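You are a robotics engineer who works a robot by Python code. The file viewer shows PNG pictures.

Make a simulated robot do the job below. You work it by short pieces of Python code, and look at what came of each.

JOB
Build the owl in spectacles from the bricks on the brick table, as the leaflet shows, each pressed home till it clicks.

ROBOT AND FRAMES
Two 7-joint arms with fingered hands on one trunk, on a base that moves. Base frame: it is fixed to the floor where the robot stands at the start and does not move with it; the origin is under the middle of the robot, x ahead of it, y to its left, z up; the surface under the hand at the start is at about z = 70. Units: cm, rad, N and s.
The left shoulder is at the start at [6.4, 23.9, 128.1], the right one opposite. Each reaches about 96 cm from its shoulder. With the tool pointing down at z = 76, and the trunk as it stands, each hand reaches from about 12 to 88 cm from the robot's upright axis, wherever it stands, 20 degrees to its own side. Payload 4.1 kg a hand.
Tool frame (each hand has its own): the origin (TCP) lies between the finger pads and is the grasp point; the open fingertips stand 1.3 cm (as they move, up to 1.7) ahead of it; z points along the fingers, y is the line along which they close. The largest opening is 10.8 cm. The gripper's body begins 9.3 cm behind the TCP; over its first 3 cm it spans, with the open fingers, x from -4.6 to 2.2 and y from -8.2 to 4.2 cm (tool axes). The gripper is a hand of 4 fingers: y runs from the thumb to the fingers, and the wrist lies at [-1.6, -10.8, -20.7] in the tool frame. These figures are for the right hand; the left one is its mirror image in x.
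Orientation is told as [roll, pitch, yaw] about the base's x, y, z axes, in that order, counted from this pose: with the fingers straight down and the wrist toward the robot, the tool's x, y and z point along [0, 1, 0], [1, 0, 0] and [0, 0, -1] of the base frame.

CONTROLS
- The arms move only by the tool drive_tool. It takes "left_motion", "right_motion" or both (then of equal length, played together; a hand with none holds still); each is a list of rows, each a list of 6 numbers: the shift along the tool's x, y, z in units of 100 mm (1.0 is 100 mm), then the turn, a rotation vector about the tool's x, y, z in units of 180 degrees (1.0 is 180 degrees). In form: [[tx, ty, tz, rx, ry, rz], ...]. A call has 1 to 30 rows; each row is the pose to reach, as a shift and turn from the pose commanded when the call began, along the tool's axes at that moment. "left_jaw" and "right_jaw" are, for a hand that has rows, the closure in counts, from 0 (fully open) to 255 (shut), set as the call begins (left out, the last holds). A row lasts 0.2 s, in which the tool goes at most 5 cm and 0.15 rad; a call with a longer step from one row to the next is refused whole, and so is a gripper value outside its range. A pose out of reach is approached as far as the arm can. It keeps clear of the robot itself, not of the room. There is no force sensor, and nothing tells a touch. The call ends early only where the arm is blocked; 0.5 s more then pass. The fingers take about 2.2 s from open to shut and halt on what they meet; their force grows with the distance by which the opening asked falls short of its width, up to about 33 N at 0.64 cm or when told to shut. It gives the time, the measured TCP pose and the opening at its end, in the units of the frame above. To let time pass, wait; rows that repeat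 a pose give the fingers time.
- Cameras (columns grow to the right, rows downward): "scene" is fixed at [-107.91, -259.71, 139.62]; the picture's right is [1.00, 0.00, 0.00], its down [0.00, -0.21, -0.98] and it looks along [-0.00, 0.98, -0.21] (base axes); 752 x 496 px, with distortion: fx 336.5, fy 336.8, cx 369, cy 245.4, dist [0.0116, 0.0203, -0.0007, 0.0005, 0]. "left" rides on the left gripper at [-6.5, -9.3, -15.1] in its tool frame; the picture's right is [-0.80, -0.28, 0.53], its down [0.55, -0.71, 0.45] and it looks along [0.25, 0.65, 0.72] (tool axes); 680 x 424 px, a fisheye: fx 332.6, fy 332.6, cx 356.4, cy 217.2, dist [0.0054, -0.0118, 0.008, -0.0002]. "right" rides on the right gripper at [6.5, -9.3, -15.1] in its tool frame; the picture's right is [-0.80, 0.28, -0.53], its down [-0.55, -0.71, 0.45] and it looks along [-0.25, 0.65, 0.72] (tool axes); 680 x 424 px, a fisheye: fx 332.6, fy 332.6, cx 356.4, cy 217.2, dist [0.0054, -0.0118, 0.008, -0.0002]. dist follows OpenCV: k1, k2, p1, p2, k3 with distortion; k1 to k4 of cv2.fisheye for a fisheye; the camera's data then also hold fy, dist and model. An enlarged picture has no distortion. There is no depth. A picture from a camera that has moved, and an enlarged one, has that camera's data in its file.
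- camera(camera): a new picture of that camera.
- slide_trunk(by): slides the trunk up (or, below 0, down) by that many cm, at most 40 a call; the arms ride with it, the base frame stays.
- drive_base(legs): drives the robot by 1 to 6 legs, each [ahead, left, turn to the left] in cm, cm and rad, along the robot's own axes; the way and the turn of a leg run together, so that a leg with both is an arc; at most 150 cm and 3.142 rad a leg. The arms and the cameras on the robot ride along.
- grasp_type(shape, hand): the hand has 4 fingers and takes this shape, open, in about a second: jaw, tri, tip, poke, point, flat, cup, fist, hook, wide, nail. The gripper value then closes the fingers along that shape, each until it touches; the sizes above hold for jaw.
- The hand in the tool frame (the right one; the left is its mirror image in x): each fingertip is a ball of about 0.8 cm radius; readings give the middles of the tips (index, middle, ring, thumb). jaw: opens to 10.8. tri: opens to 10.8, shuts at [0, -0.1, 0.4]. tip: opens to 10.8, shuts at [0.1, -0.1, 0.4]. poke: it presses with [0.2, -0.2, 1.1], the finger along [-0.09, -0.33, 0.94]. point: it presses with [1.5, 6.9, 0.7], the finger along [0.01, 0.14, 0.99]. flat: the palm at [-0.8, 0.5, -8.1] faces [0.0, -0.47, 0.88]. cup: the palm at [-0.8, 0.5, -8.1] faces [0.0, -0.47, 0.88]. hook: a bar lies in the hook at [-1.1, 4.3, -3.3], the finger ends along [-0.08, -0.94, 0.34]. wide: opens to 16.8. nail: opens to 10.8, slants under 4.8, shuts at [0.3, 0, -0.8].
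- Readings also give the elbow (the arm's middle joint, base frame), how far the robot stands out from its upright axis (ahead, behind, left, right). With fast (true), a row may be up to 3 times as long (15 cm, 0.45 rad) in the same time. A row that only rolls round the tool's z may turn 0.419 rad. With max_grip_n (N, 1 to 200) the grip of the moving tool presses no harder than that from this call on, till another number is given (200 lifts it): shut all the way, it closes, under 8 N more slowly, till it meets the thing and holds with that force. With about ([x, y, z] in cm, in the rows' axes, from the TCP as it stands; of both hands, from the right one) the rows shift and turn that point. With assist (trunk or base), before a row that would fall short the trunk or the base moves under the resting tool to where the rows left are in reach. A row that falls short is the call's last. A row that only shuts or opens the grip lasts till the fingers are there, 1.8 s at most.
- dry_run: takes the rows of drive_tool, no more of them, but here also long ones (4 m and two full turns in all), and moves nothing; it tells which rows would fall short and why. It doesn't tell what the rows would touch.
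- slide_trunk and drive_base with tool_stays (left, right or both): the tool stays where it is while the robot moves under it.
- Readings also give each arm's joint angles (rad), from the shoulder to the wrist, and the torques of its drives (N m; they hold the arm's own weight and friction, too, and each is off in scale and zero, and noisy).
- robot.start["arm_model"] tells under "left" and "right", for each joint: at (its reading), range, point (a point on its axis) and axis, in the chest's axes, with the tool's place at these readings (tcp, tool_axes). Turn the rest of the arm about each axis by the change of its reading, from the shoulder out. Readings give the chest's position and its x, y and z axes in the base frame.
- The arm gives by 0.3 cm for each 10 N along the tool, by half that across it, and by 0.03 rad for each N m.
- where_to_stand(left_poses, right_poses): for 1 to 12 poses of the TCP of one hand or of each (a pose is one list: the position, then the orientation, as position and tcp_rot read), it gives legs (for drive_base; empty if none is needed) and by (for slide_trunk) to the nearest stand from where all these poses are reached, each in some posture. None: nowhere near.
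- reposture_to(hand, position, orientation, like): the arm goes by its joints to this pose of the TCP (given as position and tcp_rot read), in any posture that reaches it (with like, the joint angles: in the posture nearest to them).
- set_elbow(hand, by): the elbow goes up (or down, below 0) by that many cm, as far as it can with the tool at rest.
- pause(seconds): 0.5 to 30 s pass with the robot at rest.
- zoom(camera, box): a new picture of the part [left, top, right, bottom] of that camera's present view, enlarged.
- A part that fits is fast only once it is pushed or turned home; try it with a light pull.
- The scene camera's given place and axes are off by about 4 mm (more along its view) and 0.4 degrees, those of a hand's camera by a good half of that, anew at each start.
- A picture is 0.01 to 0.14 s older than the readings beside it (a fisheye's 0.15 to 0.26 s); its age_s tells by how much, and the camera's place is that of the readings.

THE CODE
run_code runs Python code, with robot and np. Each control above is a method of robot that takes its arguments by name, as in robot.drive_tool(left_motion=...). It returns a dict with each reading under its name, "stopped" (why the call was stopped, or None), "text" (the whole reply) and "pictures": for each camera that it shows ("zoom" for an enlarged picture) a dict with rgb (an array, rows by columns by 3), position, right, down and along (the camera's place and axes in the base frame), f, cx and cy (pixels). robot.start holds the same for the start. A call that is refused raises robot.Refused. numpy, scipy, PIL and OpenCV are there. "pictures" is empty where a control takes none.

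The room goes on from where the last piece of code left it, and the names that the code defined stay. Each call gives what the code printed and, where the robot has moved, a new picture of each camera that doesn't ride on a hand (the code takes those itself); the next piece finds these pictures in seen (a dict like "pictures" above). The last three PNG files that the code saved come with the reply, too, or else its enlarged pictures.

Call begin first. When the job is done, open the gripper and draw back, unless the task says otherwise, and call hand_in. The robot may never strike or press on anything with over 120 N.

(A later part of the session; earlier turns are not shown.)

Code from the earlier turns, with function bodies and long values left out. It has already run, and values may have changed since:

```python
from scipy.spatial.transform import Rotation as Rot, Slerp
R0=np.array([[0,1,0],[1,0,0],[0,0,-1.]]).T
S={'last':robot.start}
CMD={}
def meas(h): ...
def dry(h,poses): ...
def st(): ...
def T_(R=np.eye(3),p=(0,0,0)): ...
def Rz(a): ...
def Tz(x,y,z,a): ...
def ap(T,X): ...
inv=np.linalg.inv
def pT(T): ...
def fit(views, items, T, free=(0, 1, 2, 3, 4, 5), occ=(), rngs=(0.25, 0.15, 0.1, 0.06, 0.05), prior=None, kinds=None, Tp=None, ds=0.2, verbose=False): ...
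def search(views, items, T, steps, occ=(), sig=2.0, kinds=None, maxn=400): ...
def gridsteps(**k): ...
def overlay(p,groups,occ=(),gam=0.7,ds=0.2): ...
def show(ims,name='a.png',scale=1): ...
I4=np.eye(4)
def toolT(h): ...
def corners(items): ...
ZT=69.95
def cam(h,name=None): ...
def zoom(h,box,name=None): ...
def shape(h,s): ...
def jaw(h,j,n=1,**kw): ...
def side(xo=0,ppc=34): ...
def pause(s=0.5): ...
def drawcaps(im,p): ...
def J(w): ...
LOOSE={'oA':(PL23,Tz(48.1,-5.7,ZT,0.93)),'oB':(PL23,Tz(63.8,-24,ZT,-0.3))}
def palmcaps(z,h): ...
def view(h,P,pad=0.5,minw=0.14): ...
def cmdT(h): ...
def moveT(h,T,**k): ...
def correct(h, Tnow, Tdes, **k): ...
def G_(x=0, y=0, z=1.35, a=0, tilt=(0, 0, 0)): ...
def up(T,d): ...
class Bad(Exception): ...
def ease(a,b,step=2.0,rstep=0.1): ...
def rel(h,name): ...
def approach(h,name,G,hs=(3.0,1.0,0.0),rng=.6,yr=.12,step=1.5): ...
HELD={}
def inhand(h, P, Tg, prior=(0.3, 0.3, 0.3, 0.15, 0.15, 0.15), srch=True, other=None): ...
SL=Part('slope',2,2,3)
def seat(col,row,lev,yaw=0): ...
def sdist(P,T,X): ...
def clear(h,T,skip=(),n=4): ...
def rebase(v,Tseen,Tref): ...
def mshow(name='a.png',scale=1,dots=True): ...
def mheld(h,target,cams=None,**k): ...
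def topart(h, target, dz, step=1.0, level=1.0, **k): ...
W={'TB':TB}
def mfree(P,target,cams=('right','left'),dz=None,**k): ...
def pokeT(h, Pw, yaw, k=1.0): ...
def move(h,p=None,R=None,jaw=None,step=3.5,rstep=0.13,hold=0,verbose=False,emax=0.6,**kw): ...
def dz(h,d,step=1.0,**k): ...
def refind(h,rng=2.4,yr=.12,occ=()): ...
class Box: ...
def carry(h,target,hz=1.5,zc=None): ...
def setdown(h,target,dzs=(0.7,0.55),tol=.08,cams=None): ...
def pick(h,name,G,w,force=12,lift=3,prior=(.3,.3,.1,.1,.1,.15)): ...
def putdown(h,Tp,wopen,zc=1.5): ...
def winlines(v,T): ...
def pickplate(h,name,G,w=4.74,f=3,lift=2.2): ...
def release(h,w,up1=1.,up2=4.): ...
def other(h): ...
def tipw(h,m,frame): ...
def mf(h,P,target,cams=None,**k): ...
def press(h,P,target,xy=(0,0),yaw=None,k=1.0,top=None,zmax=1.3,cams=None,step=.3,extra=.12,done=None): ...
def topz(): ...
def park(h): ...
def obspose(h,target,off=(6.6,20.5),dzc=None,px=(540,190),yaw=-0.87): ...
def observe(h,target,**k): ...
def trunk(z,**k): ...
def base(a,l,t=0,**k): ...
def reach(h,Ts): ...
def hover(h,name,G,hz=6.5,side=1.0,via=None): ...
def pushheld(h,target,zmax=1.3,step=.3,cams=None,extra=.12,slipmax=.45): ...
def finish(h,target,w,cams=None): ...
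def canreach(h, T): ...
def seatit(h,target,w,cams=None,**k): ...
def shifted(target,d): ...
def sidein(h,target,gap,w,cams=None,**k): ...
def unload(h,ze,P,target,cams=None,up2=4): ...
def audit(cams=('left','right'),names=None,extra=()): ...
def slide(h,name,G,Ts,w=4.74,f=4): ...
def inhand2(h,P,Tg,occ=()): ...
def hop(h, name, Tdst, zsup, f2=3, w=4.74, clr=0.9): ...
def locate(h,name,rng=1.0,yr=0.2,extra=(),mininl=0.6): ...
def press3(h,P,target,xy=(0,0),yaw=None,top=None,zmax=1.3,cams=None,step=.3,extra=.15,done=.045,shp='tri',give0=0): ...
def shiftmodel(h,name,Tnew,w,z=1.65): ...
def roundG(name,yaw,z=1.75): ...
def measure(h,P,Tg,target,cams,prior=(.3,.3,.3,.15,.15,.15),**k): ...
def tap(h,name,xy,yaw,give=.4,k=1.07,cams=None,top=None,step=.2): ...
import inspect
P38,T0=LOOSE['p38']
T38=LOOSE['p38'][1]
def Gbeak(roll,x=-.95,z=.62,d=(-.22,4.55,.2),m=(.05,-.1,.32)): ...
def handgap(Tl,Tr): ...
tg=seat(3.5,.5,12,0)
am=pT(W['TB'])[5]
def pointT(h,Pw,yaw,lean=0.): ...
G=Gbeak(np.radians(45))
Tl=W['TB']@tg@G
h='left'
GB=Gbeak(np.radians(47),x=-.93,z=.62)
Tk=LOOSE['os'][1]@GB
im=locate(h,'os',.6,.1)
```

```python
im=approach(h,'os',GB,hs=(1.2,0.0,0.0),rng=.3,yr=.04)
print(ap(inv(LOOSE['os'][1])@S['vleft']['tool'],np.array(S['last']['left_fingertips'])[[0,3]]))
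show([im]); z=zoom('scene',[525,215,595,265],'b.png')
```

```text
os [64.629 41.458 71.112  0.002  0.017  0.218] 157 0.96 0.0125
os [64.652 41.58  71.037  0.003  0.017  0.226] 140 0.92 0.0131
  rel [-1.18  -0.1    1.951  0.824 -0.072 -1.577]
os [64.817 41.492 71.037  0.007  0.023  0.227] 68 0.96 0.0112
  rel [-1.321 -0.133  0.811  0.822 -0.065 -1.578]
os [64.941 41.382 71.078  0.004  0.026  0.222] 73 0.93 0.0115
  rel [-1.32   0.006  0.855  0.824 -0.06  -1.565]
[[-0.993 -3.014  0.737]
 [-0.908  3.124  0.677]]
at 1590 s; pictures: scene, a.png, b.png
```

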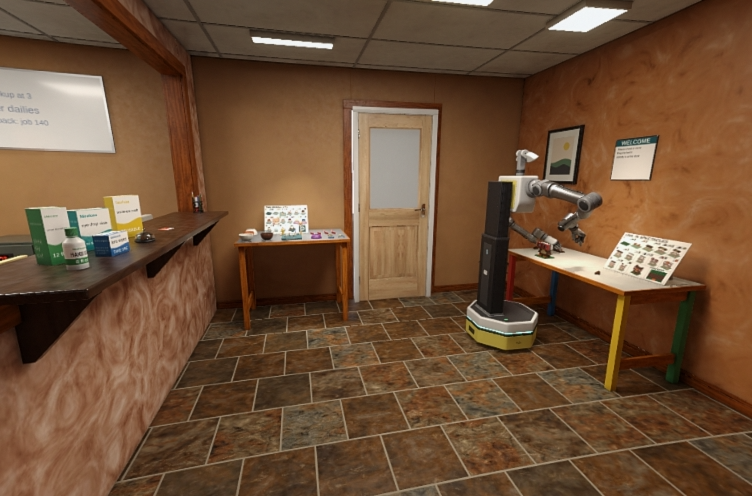

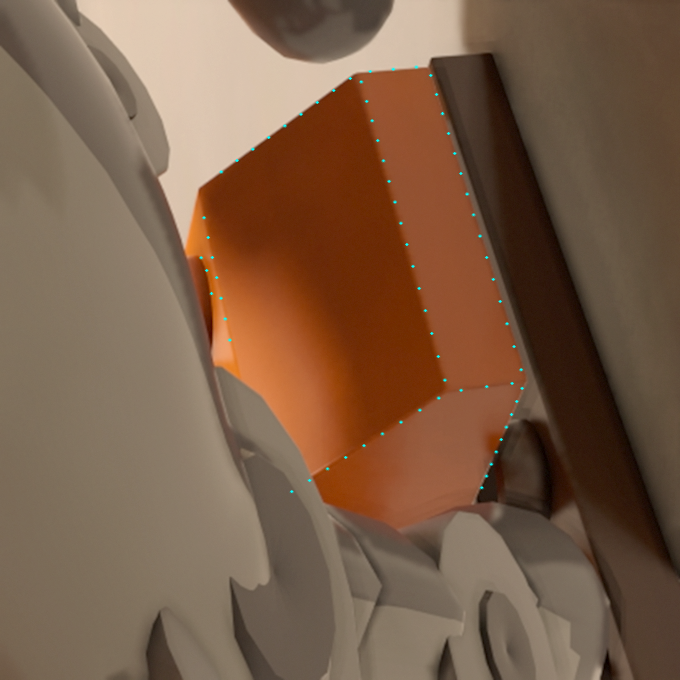

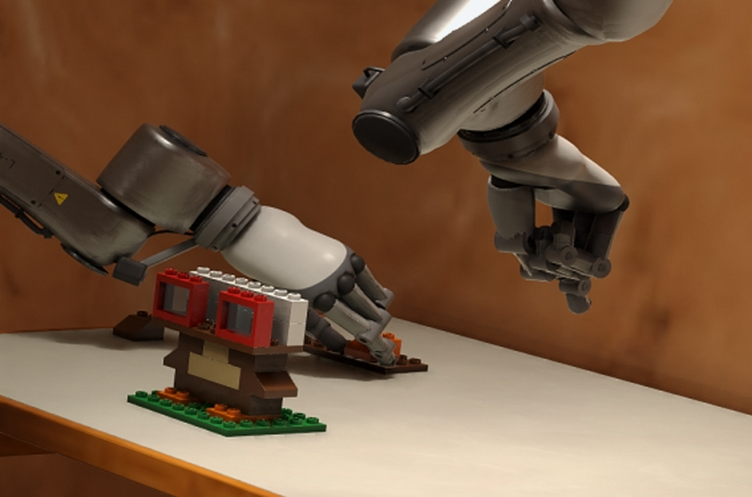

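```python
v=view(h,corners([(P38,T38)]),pad=.8); occ=[LOOSE['os']]
T1,s=search([v],[(P38,I4)],T38,gridsteps(x=(.5,.06),y=(.5,.06),z=(.15,.15),rz=(.045,.015)),maxn=300,occ=occ)
T1,info=fit([v],[(P38,I4)],T1,occ=occ,prior=[9,9,.3,.01,.01,1],rngs=(.15,.1,.06,.05))
print(pT(T38),pT(T1),info, pT(inv(T1)@LOOSE['os'][1]))
print(S['last']['left_fingertips'], meas(h)[0]-CMD[h][0])
show([overlay(v,[[(P38,T1)],occ])])
```

```text
[65.343 45.793 69.95   0.     0.     0.251] [65.652 45.68  70.013  0.003  0.003  0.253] {'n': 356, 'inl': 0.92, 'rms': 0.0134, 'sd': array([0.075, 0.024, 0.027, 0.004, 0.004, 0.008])} [-1.767 -3.982  1.069  0.002  0.022 -0.03 ]
[[-0.01, 3.01, 0.43], [0.85, -0.42, -5.14], [2.68, -0.81, -6.04], [0.3, -3.12, 0.31]] [ 0.147 -0.135 -0.107]
at 1590 s; pictures: a.png
```

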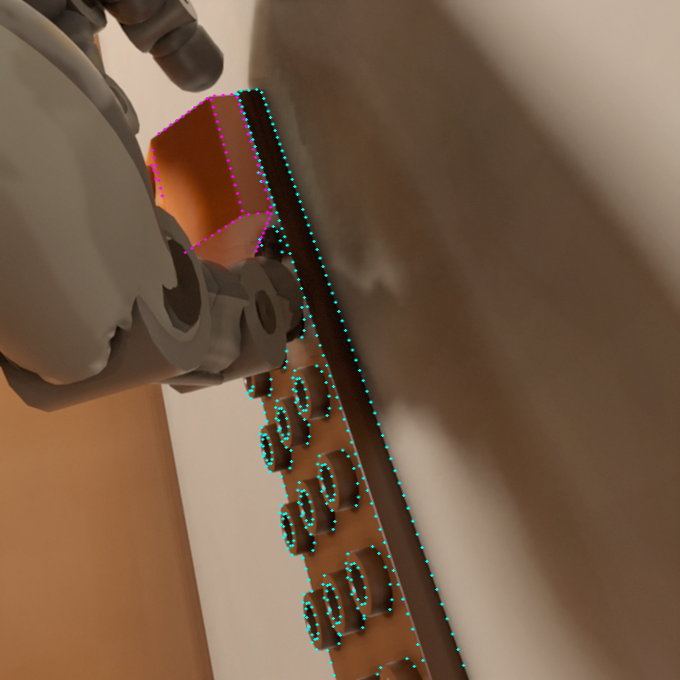

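```python
Tg=inv(S['v'+h]['tool'])@LOOSE['os'][1]
print(jaw(h,J(3.6),max_grip_n=6)); pause()
print(jaw(h,255,max_grip_n=7)); pause()
dz(h,.4,.2); dz(h,2.6,.8); pause(); print(S['last'][h+'_width'],S['last'][h+'_fingertips'])
L,im2=inhand(h,SL,Tg,prior=(.3,.3,.15,.15,.15,.15)); show([im2])
print(ap(inv(L),np.array(S['last']['left_fingertips'])[[0,3]]), pT(S['vleft']['tool']@L))
```

```text
(3.69, array([[-0.04,  2.53,  0.4 ],
       [ 1.04, -0.51, -5.04],
       [ 2.68, -0.81, -6.04],
       [ 0.17, -2.7 ,  0.28]]))
(2.88, array([[-0.11,  2.02,  0.35],
       [ 0.96, -0.43, -5.7 ],
       [ 2.67, -0.71, -6.63],
       [ 0.08, -2.27,  0.28]]))
2.86 [[-0.11, 2.02, 0.35], [0.91, -0.31, -6.37], [2.65, -0.43, -7.1], [0.08, -2.27, 0.28]]
inhand [-0.162  0.294 -1.555  0.015  0.851  1.513] {'n': 42, 'inl': 0.98, 'rms': 0.0086, 'sd': array([0.219, 0.123, 0.051, 0.039, 0.032, 0.109])}
[[-1.089 -2.192  0.619]
 [-1.179  2.101  0.559]] [64.88  41.638 73.973  0.     0.052  0.189]
at 1596 s; pictures: scene, a.png
```

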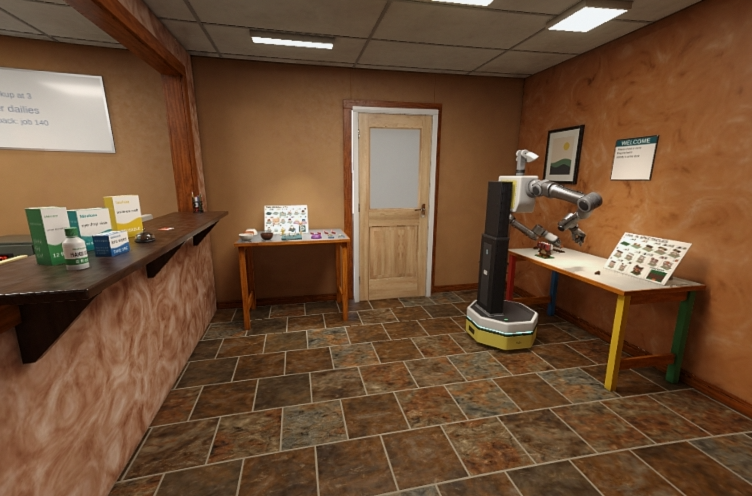

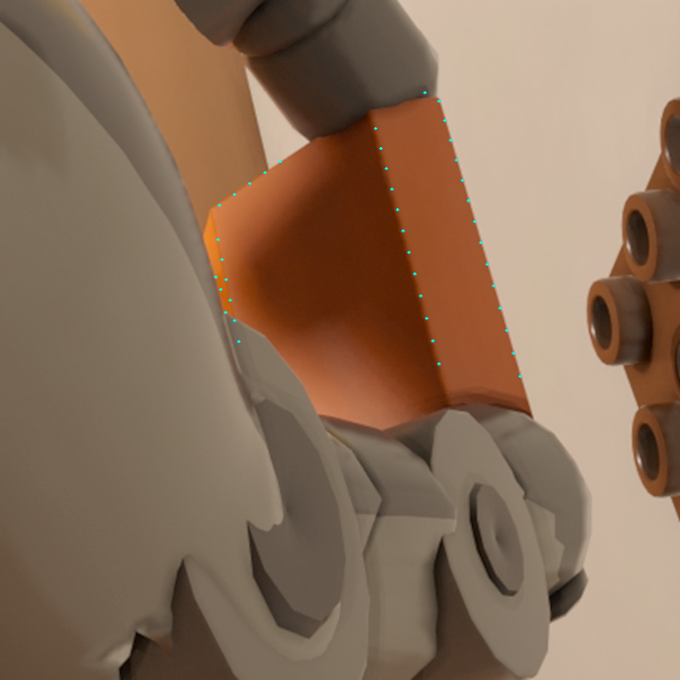

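```python
HELD[h]=('os',SL,L); LOOSE.pop('os'); LOOSE['p38']=(P38,Tz(65.5,45.72,ZT,.252))
tg=seat(3.5,.5,12,0)
Tt=W['TB']@shifted(tg,(-4,0,1.2))@inv(L) if False else W['TB']@Tz(-4,0,1.2,0)@tg@inv(L)
print(pT(Tt@T_(R0.T)))
p0=CMD[h][0]; wp=[np.r_[p0[:2],83],np.r_[48,41,83],np.r_[33,33,83],np.r_[Tt[:2,3],82],Tt[:3,3]]
for p in wp: print(p.round(1),clear(h,T_(Tt[:3,:3],p),n=2))
print(dry(h,[(p,Tt[:3,:3]) for p in wp])[:300])
print(obspose('right',tg)[0])
```

```text
[33.975 20.989 79.645  0.849 -0.058 -1.344]
[63.5 41.3 83. ] [(10.94, 'p38'), (11.94, 'table')]
[48 41 83] [(7.96, 'M:wB'), (9.08, 'M:w18')]
[33 33 83] [(4.5, 'M:gB'), (6.49, 'M:pB')]
[34. 21. 82.] [(4.33, 'M:gA'), (4.37, 'M:gB')]
[34.  21.  79.6] [(4.32, 'M:gA'), (4.36, 'M:gB')]
every row is in reach
left fingertips at the last pose, as now bent (base frame): [[34.6, 19.2, 79.3], [29.7, 20.7, 84.4], [30.3, 21.1, 86.2], [33.7, 23.4, 79.2]]
[54.238 15.803 77.153]
at 1596 s; pictures: scene
```

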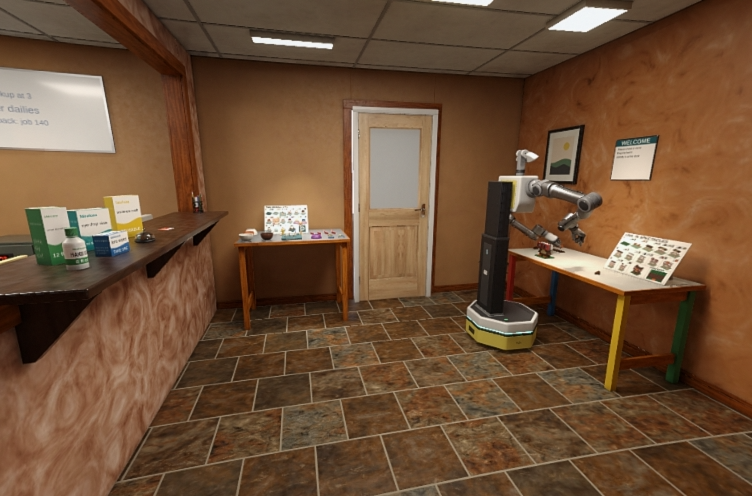

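```python
wp[2]=np.r_[32,33,83]
move(h,wp[0],step=2)
for p in wp[1:]: move(h,p,Tt[:3,:3],step=2.5)
pause(); print(S['last'][h+'_width'],S['last'][h+'_fingertips'])
Tr=pointT('right',ap(W['TB']@tg,[.8,0,2.25]),am+1.5)
reach('right',[up(Tr,8),up(Tr,5),up(Tr,-.7)])
move('right',CMD['right'][0]*[1,1,0]+[0,0,89]); moveT('right',up(Tr,8)); moveT('right',up(Tr,5.5)); pause()
st(); a=cam('left','a.png'); b=cam('right','b.png'); z=zoom('scene',[520,205,590,265],'c.png')
```

```text
2.77 [[-0.01, 2.13, 0.47], [0.91, -0.31, -6.37], [2.65, -0.43, -7.1], [0.08, -2.27, 0.28]]
left [33.98 21.22 79.57] [ 0.845 -0.066 -1.346] q [ 0.     0.705 -1.471  2.072 -0.962 -0.733  0.258] elb [5.04, 60.05, 98.11] w 2.76
right [41.87 16.27 87.29] [-0.007  0.139  1.685] q [ 1.388  0.745 -2.149  2.318  0.307 -0.604  0.955] elb [56.16, -17.93, 127.23] w 0.03
chest [6.12, 13.36, 129.15] [5.79, 13.35, 0.176]
at 1614 s; pictures: scene, a.png, b.png, c.png
```

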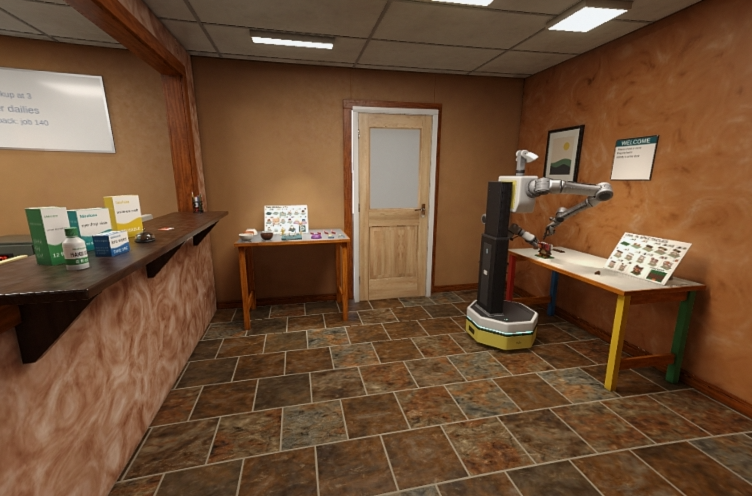

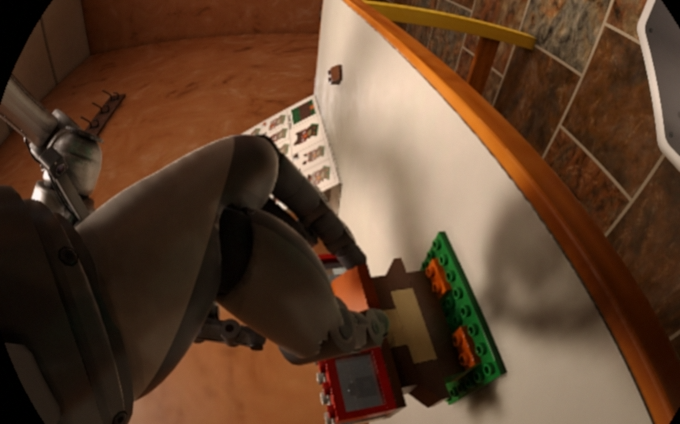

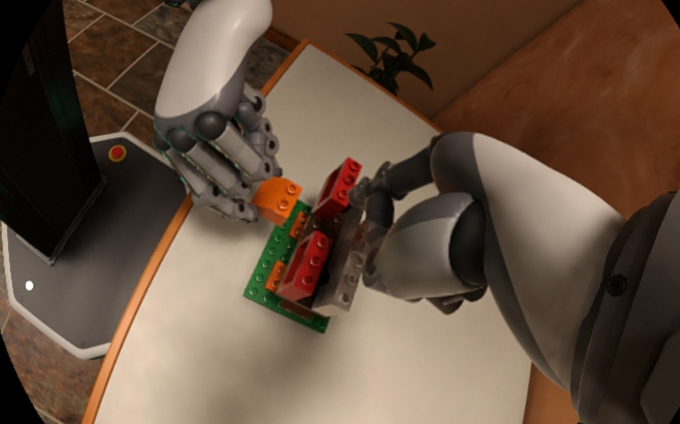

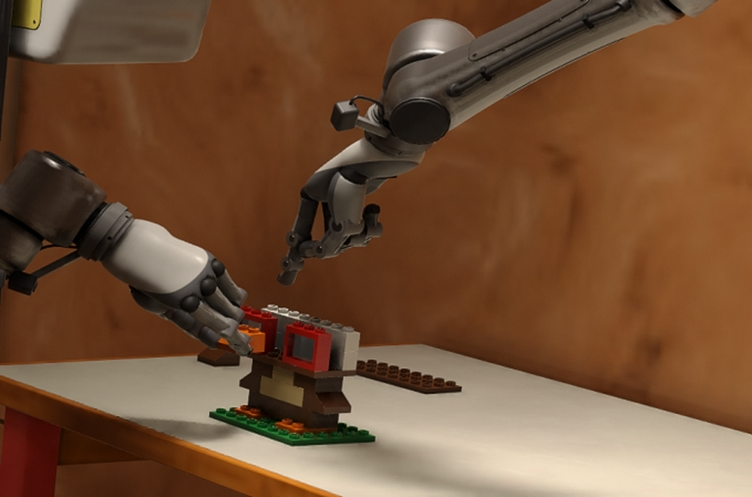

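```python
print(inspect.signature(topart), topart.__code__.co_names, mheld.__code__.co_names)
refind('right',1.0,.06)
E=mheld(h,tg,('left','right')); mshow('a.png',.9)
print(ap(inv(HELD[h][2]),np.array(S['last']['left_fingertips'])[[0,3]]))
```

```text
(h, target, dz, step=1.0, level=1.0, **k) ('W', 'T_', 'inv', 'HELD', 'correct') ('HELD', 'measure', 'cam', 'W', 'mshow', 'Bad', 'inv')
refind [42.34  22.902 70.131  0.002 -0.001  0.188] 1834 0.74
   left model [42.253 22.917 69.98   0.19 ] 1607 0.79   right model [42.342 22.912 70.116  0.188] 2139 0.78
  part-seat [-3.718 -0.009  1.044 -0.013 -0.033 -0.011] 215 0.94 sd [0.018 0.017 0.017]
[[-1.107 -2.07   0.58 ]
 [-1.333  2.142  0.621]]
at 1614 s; pictures: a.png
```

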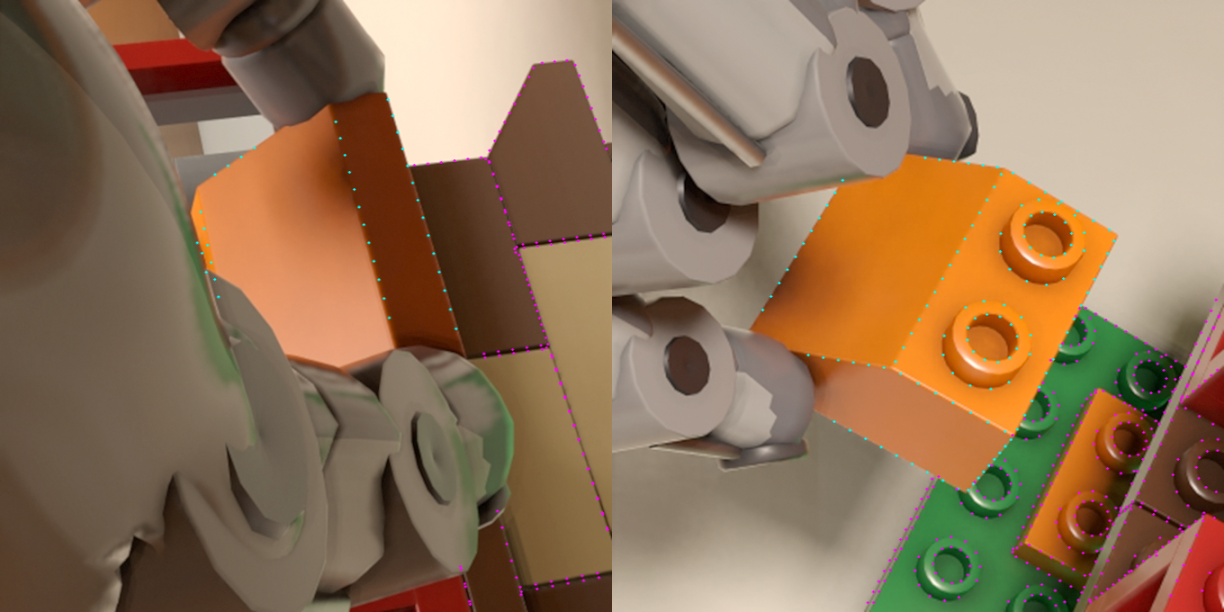

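```python
def sx(d,y=0): return Tz(d,y,0,0)@tg
for d in (-2.2,-1.9):
    topart(h,sx(d),.7,step=.6); pause(); E=mheld(h,tg,('left','right'),quiet=True)
mshow('a.png',.9)
```

```text
part-seat [-2.161 -0.144  0.691  0.006 -0.014  0.003] 230 0.83 sd [0.019 0.017 0.016]
  part-seat [-1.901  0.037  0.707  0.002  0.005 -0.001] 233 0.87 sd [0.019 0.017 0.017]
at 1618 s; pictures: scene, a.png
```

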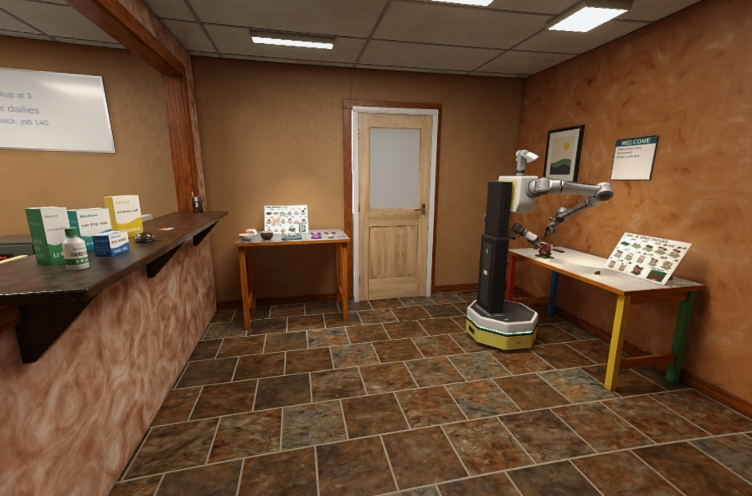

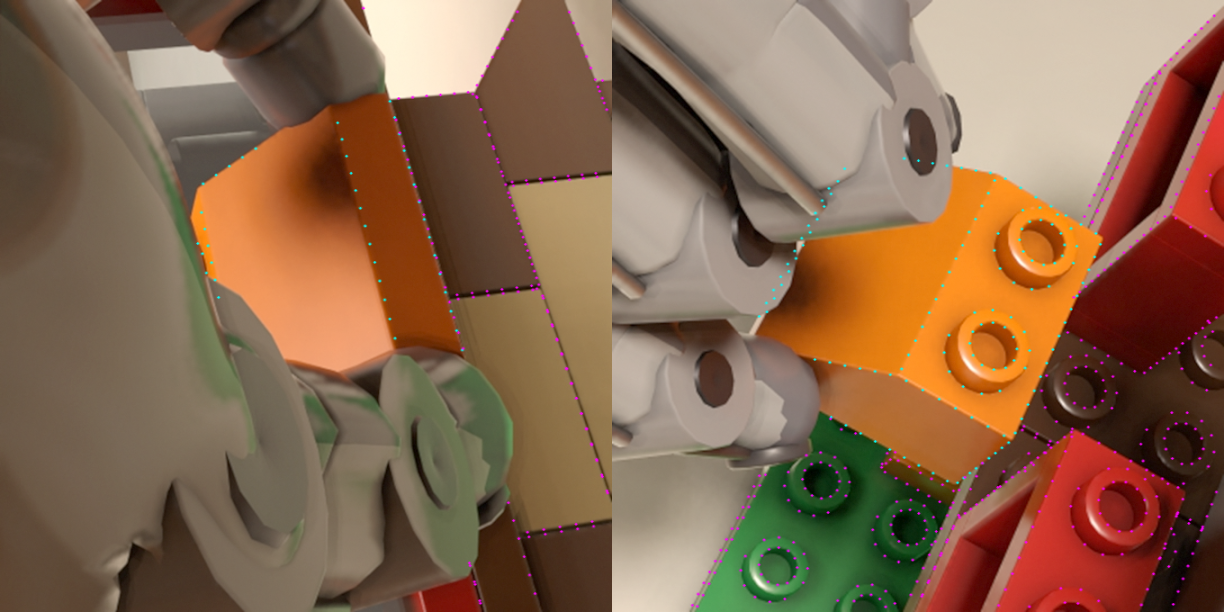

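```python
TB0=W['TB'].copy()
for d in (-1.7,-1.35,-.9,-.4,0):
    topart(h,sx(d),.62,step=.25); pause(); E=mheld(h,tg,('left','right'),quiet=True)
    e=pT(E); print('    base',pT(W['TB'])[[0,1,5]])
    if abs(e[0]-d)>.15 or abs(e[1])>.07 or abs(e[5])>.03: print('stop'); break
mshow('a.png',.9)
```

```text
part-seat [-1.74   0.043  0.62  -0.003 -0.003 -0.003] 231 0.84 sd [0.019 0.017 0.016]
    base [42.186 22.934  0.19 ]
  part-seat [-1.297 -0.041  0.634 -0.009  0.002 -0.005] 217 0.78 sd [0.029 0.018 0.017]
    base [42.262 22.931  0.192]
  part-seat [-0.959 -0.001  0.597  0.015 -0.005  0.011] 212 0.76 sd [0.033 0.019 0.018]
    base [42.235 22.957  0.191]
  part-seat [-0.326 -0.037  0.603 -0.009  0.001 -0.005] 187 0.79 sd [0.032 0.021 0.018]
    base [42.232 22.992  0.191]
  part-seat [-0.011  0.022  0.576  0.003  0.001  0.002] 172 0.81 sd [0.033 0.022 0.018]
    base [42.239 22.947  0.189]
at 1626 s; pictures: scene, a.png
```

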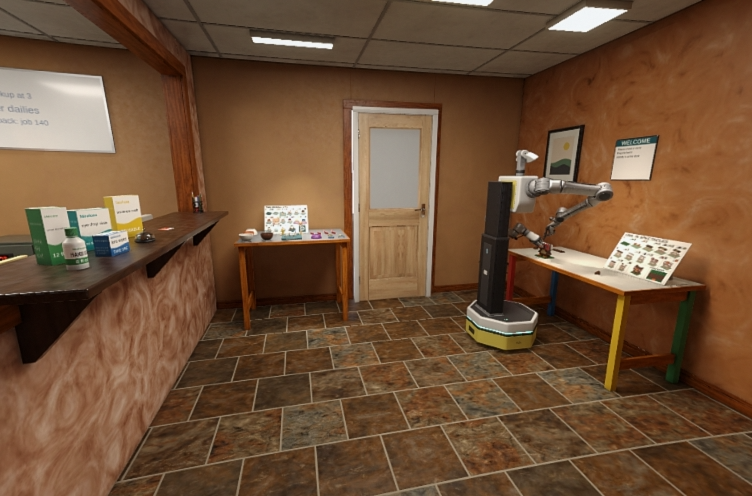

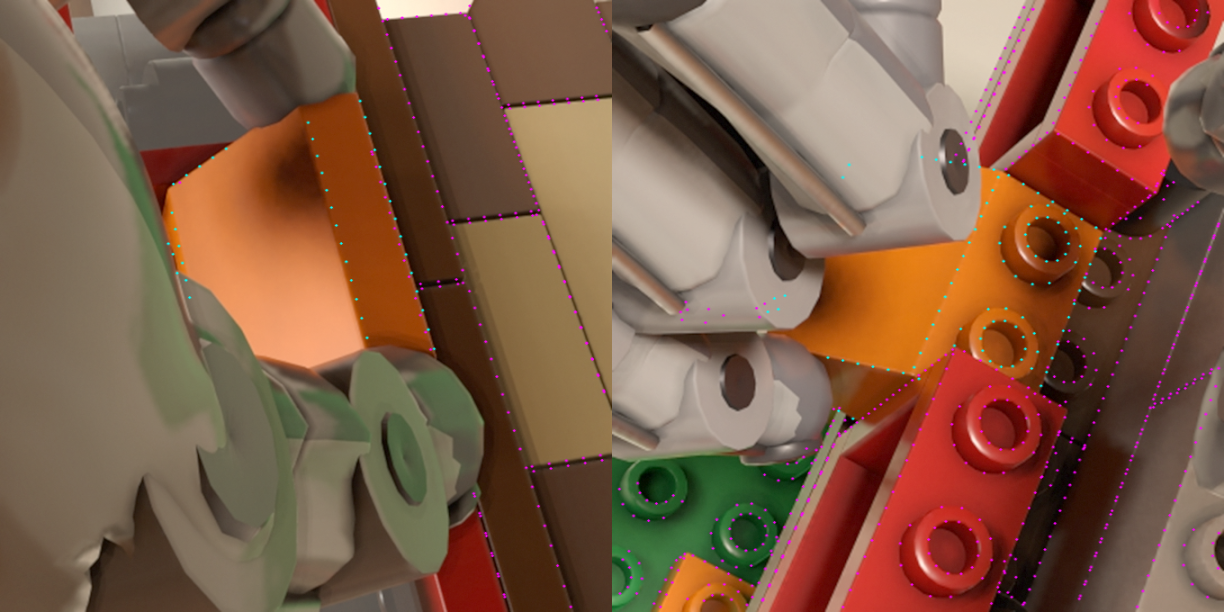

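```python
topart(h,tg,.36,step=.15); pause(); E=mheld(h,tg,('left','right'),quiet=True)
def Rgoal(dzz,x=.8,y=0): 
    S['tippt']=S['tip0']
    return pointT('right',ap(W['last']['Tref']@tg,[x,y,2.25+dzz]),pT(W['TB'])[5]+1.5)
S['tip0']=S['last']['right_fingertips'][0]; print(S['tip0'])
E=mf('right',SL,tg,('right','left'),quiet=True)
correct('right',W['last']['tool'],Rgoal(3.0),step=1); pause()
E=mf('right',SL,tg,('right','left'),quiet=True); print(tipw('right',W['last'],tg))
correct('right',W['last']['tool'],Rgoal(1.3),step=.6); pause()
E=mf('right',SL,tg,('right','left'),quiet=True); print(tipw('right',W['last'],tg),handgap(toolT('left'),toolT('right')))
mshow('a.png',.9); z=zoom('scene',[530,222,570,252],'c.png')
```

```text
part-seat [-0.066  0.007  0.443  0.003  0.005  0.001] 176 0.81 sd [0.032 0.022 0.017]
[1.39, 6.29, 0.26]
  part-seat [-0.071  0.008  0.443  0.003  0.009  0.002] 176 0.8 sd [0.031 0.021 0.017]
  part-seat [-0.049 -0.014  0.436 -0.004  0.009 -0.008] 173 0.79 sd [0.031 0.022 0.017]
[ 0.782 -0.049  6.059]
  part-seat [-0.083 -0.001  0.435  0.002  0.02   0.004] 140 0.69 sd [0.039 0.025 0.02 ]
[0.8   0.069 4.37 ] (np.float64(2.65), array([ 2.7,  3.3, -5.2]), array([ 1.1,  3.4, -2.8]), 'camL-R 19.2 camR-L 14.4 cams 29.1')
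at 1632 s; pictures: scene, a.png, c.png
```

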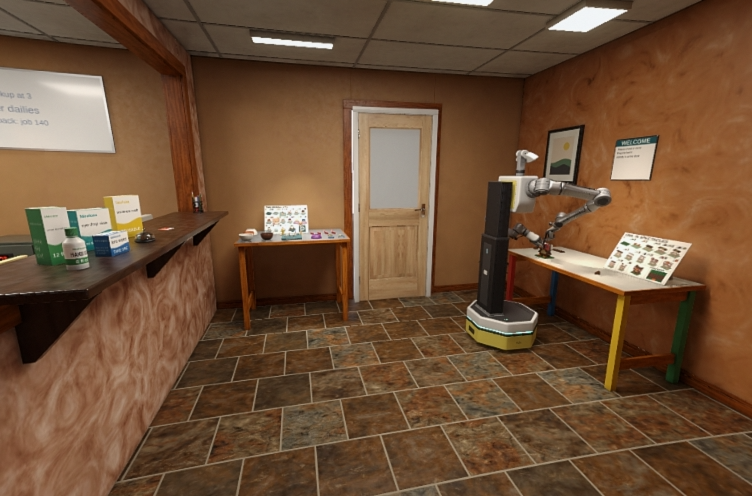

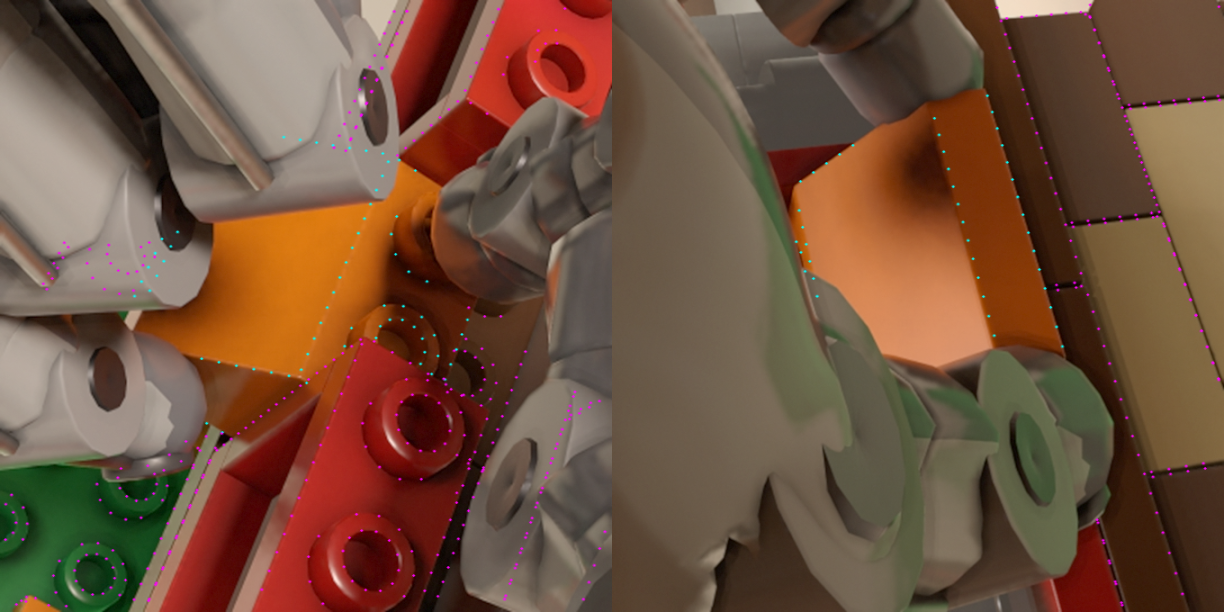

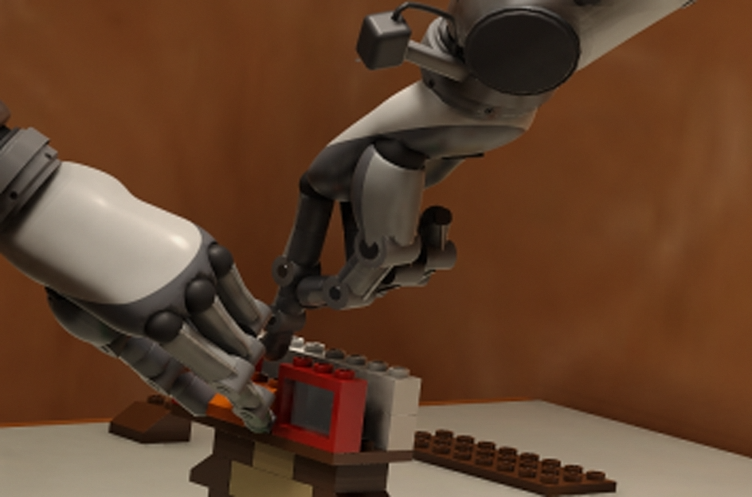

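```python
E=mheld(h,tg,('left','right'),quiet=True)
correct(h,W['last']['tool'],T_(W['last']['tool'][:3,:3],W['last']['tool'][:3,3]+W['TB'][:3,:3]@np.array([.06,0,-.14])),step=.1); pause()
E=mheld(h,tg,('left','right'),quiet=True)
E=mf('right',SL,tg,('right','left'),quiet=True,tsr=False)
correct('right',W['last']['tool'],Rgoal(.55),step=.3); pause()
E=mf('right',SL,tg,('right','left'),quiet=True,tsr=False); print(tipw('right',W['last'],tg),S['last']['right_fingertips'][0])
z00=W['last']['tool'][2,3]-CMD['right'][0][2]
mshow('a.png',.9)
```

```text
part-seat [-0.081 -0.002  0.438  0.003  0.018  0.005] 139 0.66 sd [0.04  0.024 0.02 ]
  part-seat [-0.039  0.004  0.339  0.006 -0.01   0.006] 135 0.67 sd [0.044 0.027 0.022]
  part-seat [-0.042  0.007  0.339  0.006 -0.012  0.006] 136 0.68 sd [0.041 0.026 0.021]
  part-seat [-0.015  0.002  0.325  0.011 -0.009 -0.015] 121 0.66 sd [0.047 0.033 0.026]
[0.755 0.036 3.6  ] [1.39, 6.29, 0.26]
at 1635 s; pictures: scene, a.png
```

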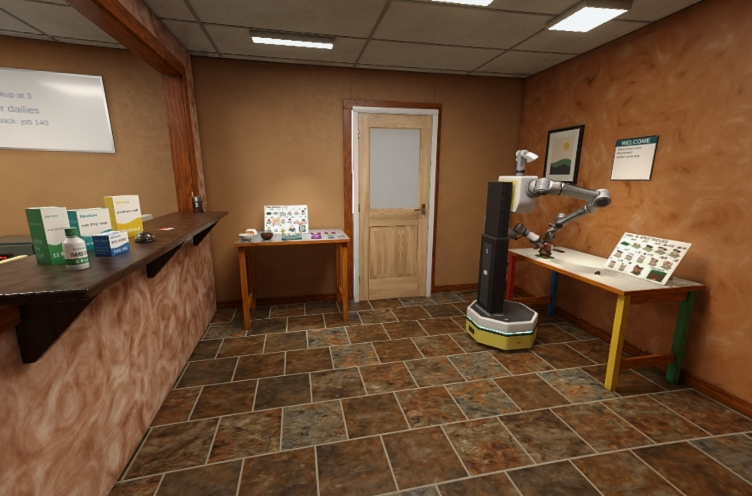

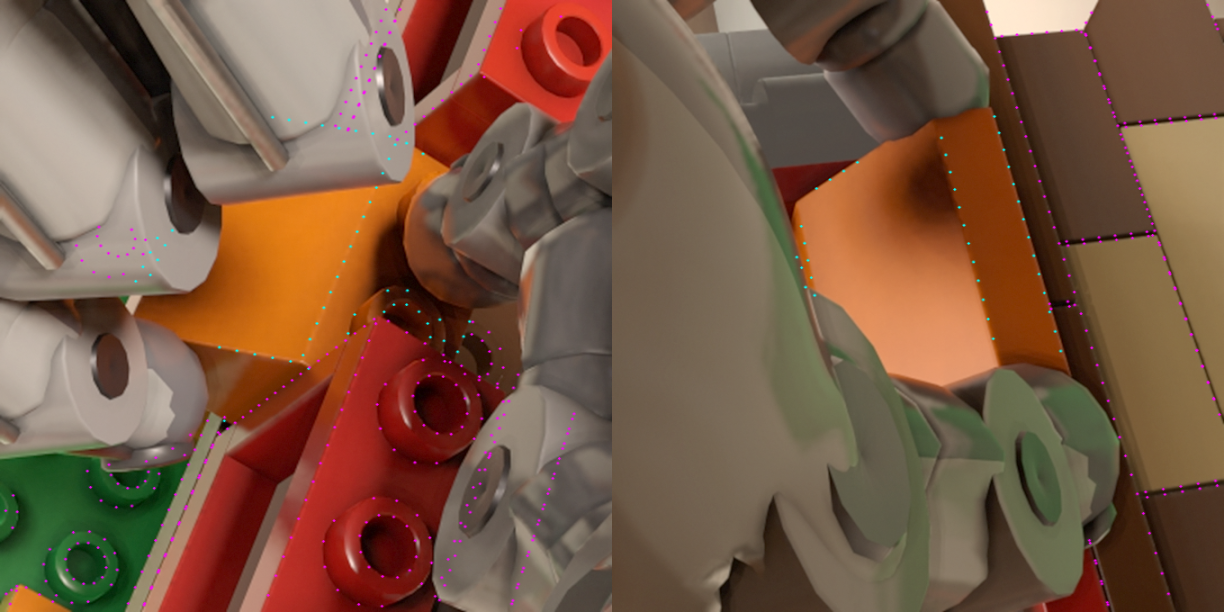

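```python
def rstep(dr,dl=0):
    if dl: dz('left',-dl,.1,emax=2)
    dz('right',-dr,.15,emax=2); pause()
    E=mf('right',SL,tg,('right','left'),quiet=True,tsr=False); m=W['last']
    print('    tip',tipw('right',m,tg),S['last']['right_fingertips'][0],'give %.2f'%(m['tool'][2,3]-CMD['right'][0][2]-z00),'z at studs %.2f'%ap(E,[.8,0,0])[2],'base',pT(W['TB'])[[0,1,5]])
    return E
E=rstep(.35); E=rstep(.25,.1); E=rstep(.2,.08)
mshow('a.png',.9)
```

```text
part-seat [-0.015 -0.011  0.313  0.    -0.011 -0.007] 128 0.63 sd [0.044 0.032 0.025]
    tip [0.673 0.597 3.499] [1.5, 6.84, -0.06] give -0.05 z at studs 0.32 base [42.445 22.804  0.191]
  part-seat [-0.026  0.001  0.255 -0.013 -0.038  0.007] 127 0.64 sd [0.047 0.029 0.023]
    tip [0.711 0.466 3.166] [1.48, 6.76, 0.11] give -0.03 z at studs 0.29 base [42.446 22.823  0.189]
  part-seat [-0.039  0.022  0.243 -0.008 -0.051  0.013] 130 0.68 sd [0.042 0.031 0.025]
    tip [0.773 0.591 3.283] [1.42, 6.91, -0.13] give 0.02 z at studs 0.28 base [42.506 22.824  0.188]
at 1642 s; pictures: scene, a.png
```

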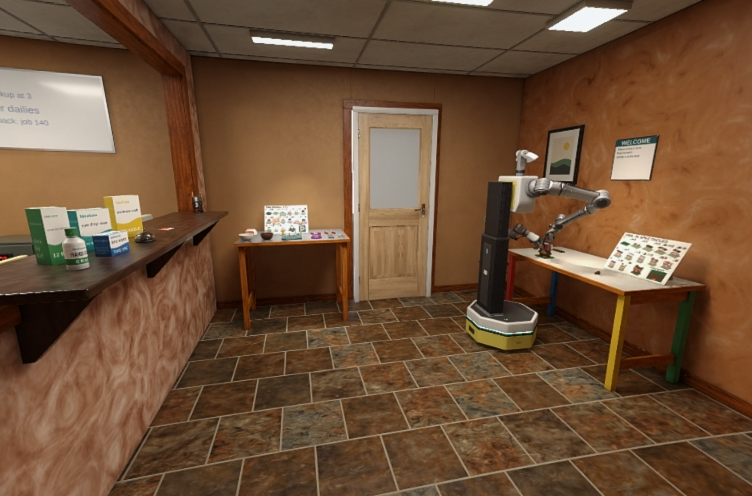

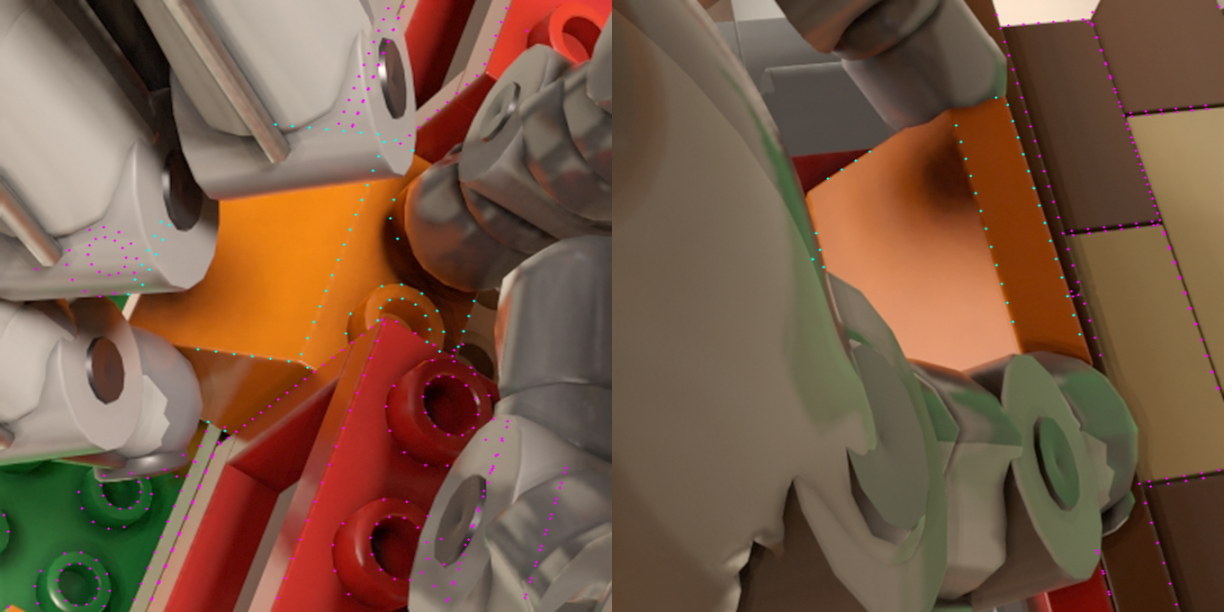

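```python
dz('right',.9,.3); pause()
E=mf('right',SL,tg,('right','left'),quiet=True,tsr=False); print(S['last']['right_fingertips'][0])
S['tip0']=[1.46,6.85,-.08]
def Rgoal(dzz,x=.8,y=0,lean=.1): 
    S['tippt']=S['tip0']
    return pointT('right',ap(W['last']['Tref']@tg,[x,y,2.25+dzz]),pT(W['TB'])[5]+1.5,lean)
print(clear('right',Rgoal(-.2),n=3),handgap(toolT('left'),Rgoal(-.2)))
correct('right',W['last']['tool'],Rgoal(.95),step=.3); pause()
E=mf('right',SL,tg,('right','left'),quiet=True,tsr=False); print(tipw('right',W['last'],tg),S['last']['right_fingertips'][0])
z00=W['last']['tool'][2,3]-CMD['right'][0][2]
correct('right',W['last']['tool'],Rgoal(.45),step=.2); pause()
E=rstep(.2); E=rstep(.2)
mshow('a.png',.9)
```

```text
part-seat [-0.024  0.018  0.255 -0.001 -0.05   0.008] 128 0.7 sd [0.043 0.029 0.025]
[1.5, 6.83, -0.06]
[(0.48, 'M:gB'), (0.8, 'M:gA'), (1.66, 'M:wB')] (np.float64(1.77), array([0. , 2. , 0.4]), array([ 1.5,  6.8, -0.1]), 'camL-R 18.8 camR-L 13.6 cams 28.2')
  part-seat [-0.006  0.001  0.235 -0.011 -0.06   0.004] 133 0.7 sd [0.048 0.026 0.021]
[ 0.832 -0.097  3.965] [1.5, 6.83, -0.06]
  part-seat [-0.053  0.01   0.237 -0.003 -0.038  0.004] 117 0.68 sd [0.053 0.026 0.025]
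    tip [0.712 0.015 3.259] [1.5, 6.83, -0.06] give 0.06 z at studs 0.27 base [42.378 22.868  0.189]
  part-seat [-0.076  0.014  0.22   0.002 -0.026  0.008] 110 0.72 sd [0.063 0.027 0.029]
    tip [ 0.748 -0.069  3.123] [1.48, 6.73, 0.02] give 0.09 z at studs 0.24 base [42.435 22.904  0.19 ]
at 1651 s; pictures: scene, a.png
```

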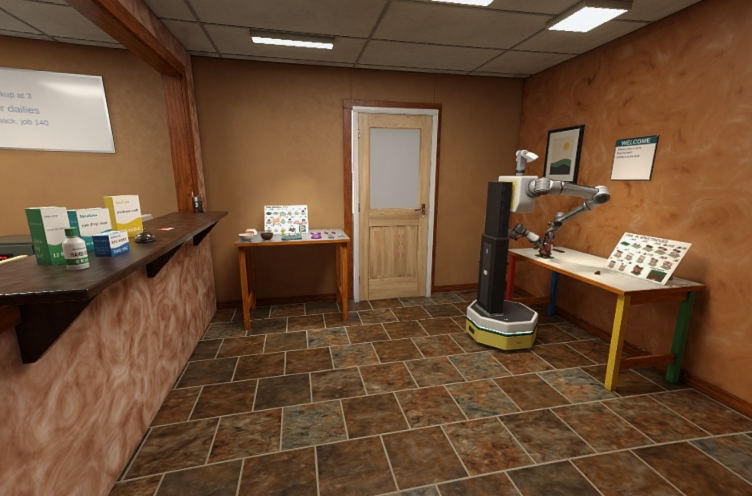

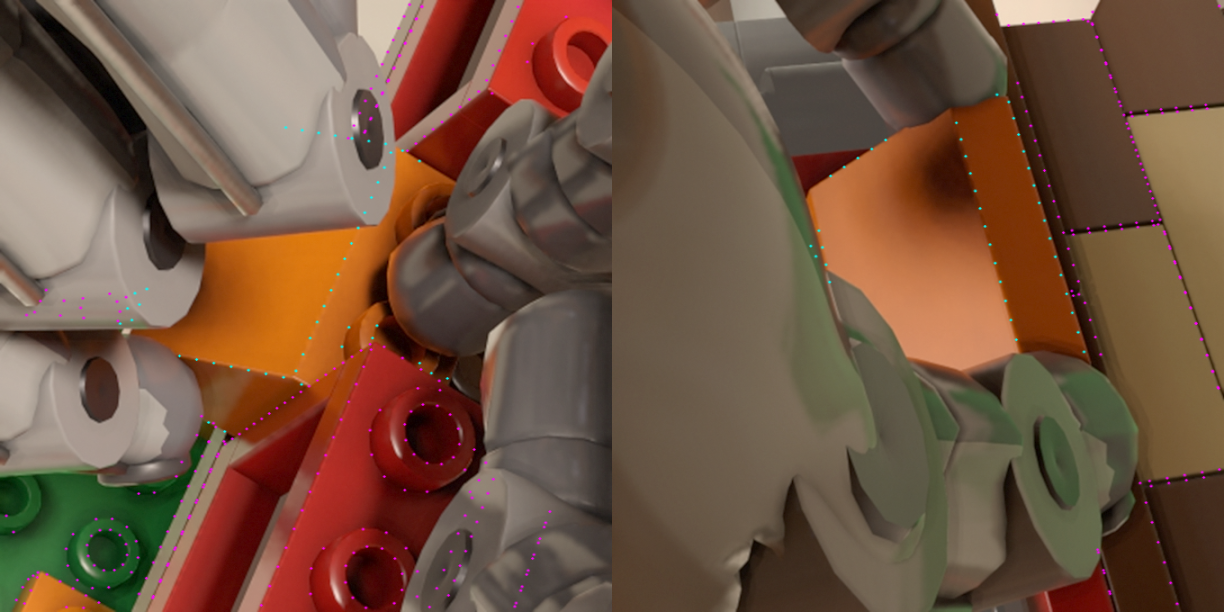

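```python
for i in range(5):
    zz=ap(E,[.8,0,0])[2]; zf=ap(E,[-1.2,0,0])[2]
    E=rstep(.16,max(0,min(.12,zf-max(zz-.1,0))))
    m=W['last']; ze=m['tool'][2,3]-CMD['right'][0][2]-z00; tp=tipw('right',m,tg)
    if ap(E,[.8,0,0])[2]<.05 or ze>.5 or abs(tp[1])>.6 or abs(tp[0]-.8)>.35: break
mshow('a.png',.9)
```

```text
part-seat [-0.123  0.022  0.154 -0.012 -0.037  0.02 ] 111 0.77 sd [0.06  0.026 0.025]
    tip [ 0.71  -0.104  3.049] [1.46, 6.69, 0.03] give 0.13 z at studs 0.18 base [42.371 22.897  0.19 ]
  part-seat [-0.103  0.022  0.102 -0.008 -0.018  0.017] 111 0.76 sd [0.06  0.026 0.027]
    tip [ 0.722 -0.01   2.964] [1.52, 6.81, -0.01] give 0.17 z at studs 0.12 base [42.374 22.97   0.191]
  part-seat [-0.11   0.012  0.008 -0.005  0.007  0.021] 103 0.74 sd [0.06  0.027 0.025]
    tip [ 0.727 -0.148  2.906] [1.54, 6.65, -0.04] give 0.27 z at studs 0.00 base [42.432 22.899  0.19 ]
at 1658 s; pictures: scene, a.png
```

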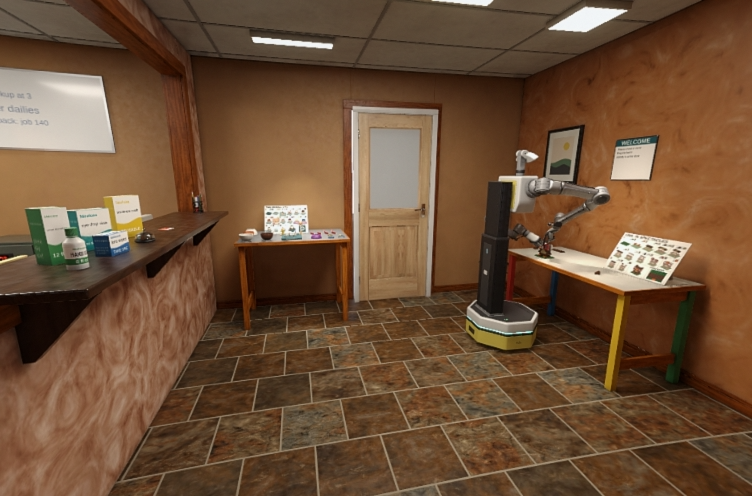

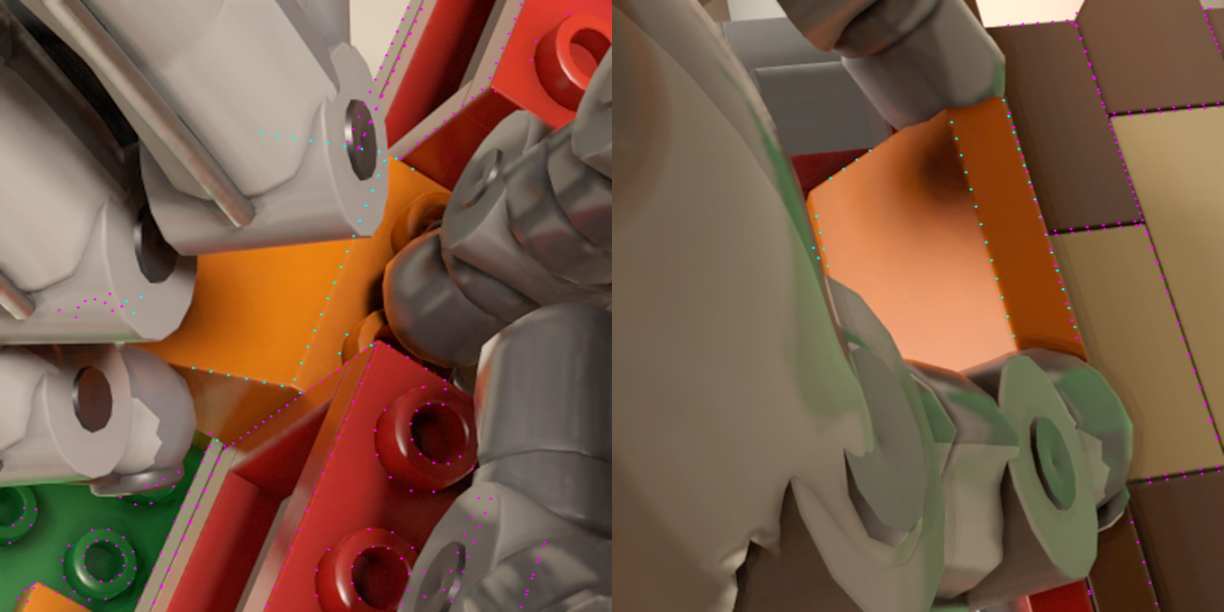

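```python
print(jaw(h,J(4.6))); pause(); HELD.pop(h)
move(h,CMD[h][0]+W['TB'][:3,:3]@np.array([-2.5,0,.3]),step=.7); pause()
E=rstep(.14)
dz('right',1.2,.4,emax=2); dz('right',4,1.5); pause()
move(h,CMD[h][0]+W['TB'][:3,:3]@np.array([-.5,0,3.5]),step=1.5); pause()
E=mf('right',SL,tg,('right','left')); mshow('a.png',.9)
```

```text
(4.59, array([[-0.11,  2.97,  0.38],
       [ 1.02, -0.4 , -5.11],
       [ 2.74, -0.82, -5.95],
       [ 0.28, -3.14,  0.31]]))
  part-seat [-0.027 -0.003 -0.006  0.     0.013 -0.   ] 158 0.95 sd [0.011 0.015 0.019]
    tip [ 0.833 -0.076  2.744] [1.53, 6.8, 0.02] give 0.28 z at studs -0.02 base [42.226 23.039  0.188]
   right model [42.398 22.845 70.039  0.194] 2146 0.81   left model [42.164 23.086 69.981  0.198] 1877 0.77
  part-seat [-0.024  0.01   0.     0.007 -0.001  0.001] 307 0.93 sd [0.011 0.013 0.01 ]
at 1668 s; pictures: scene, a.png
```

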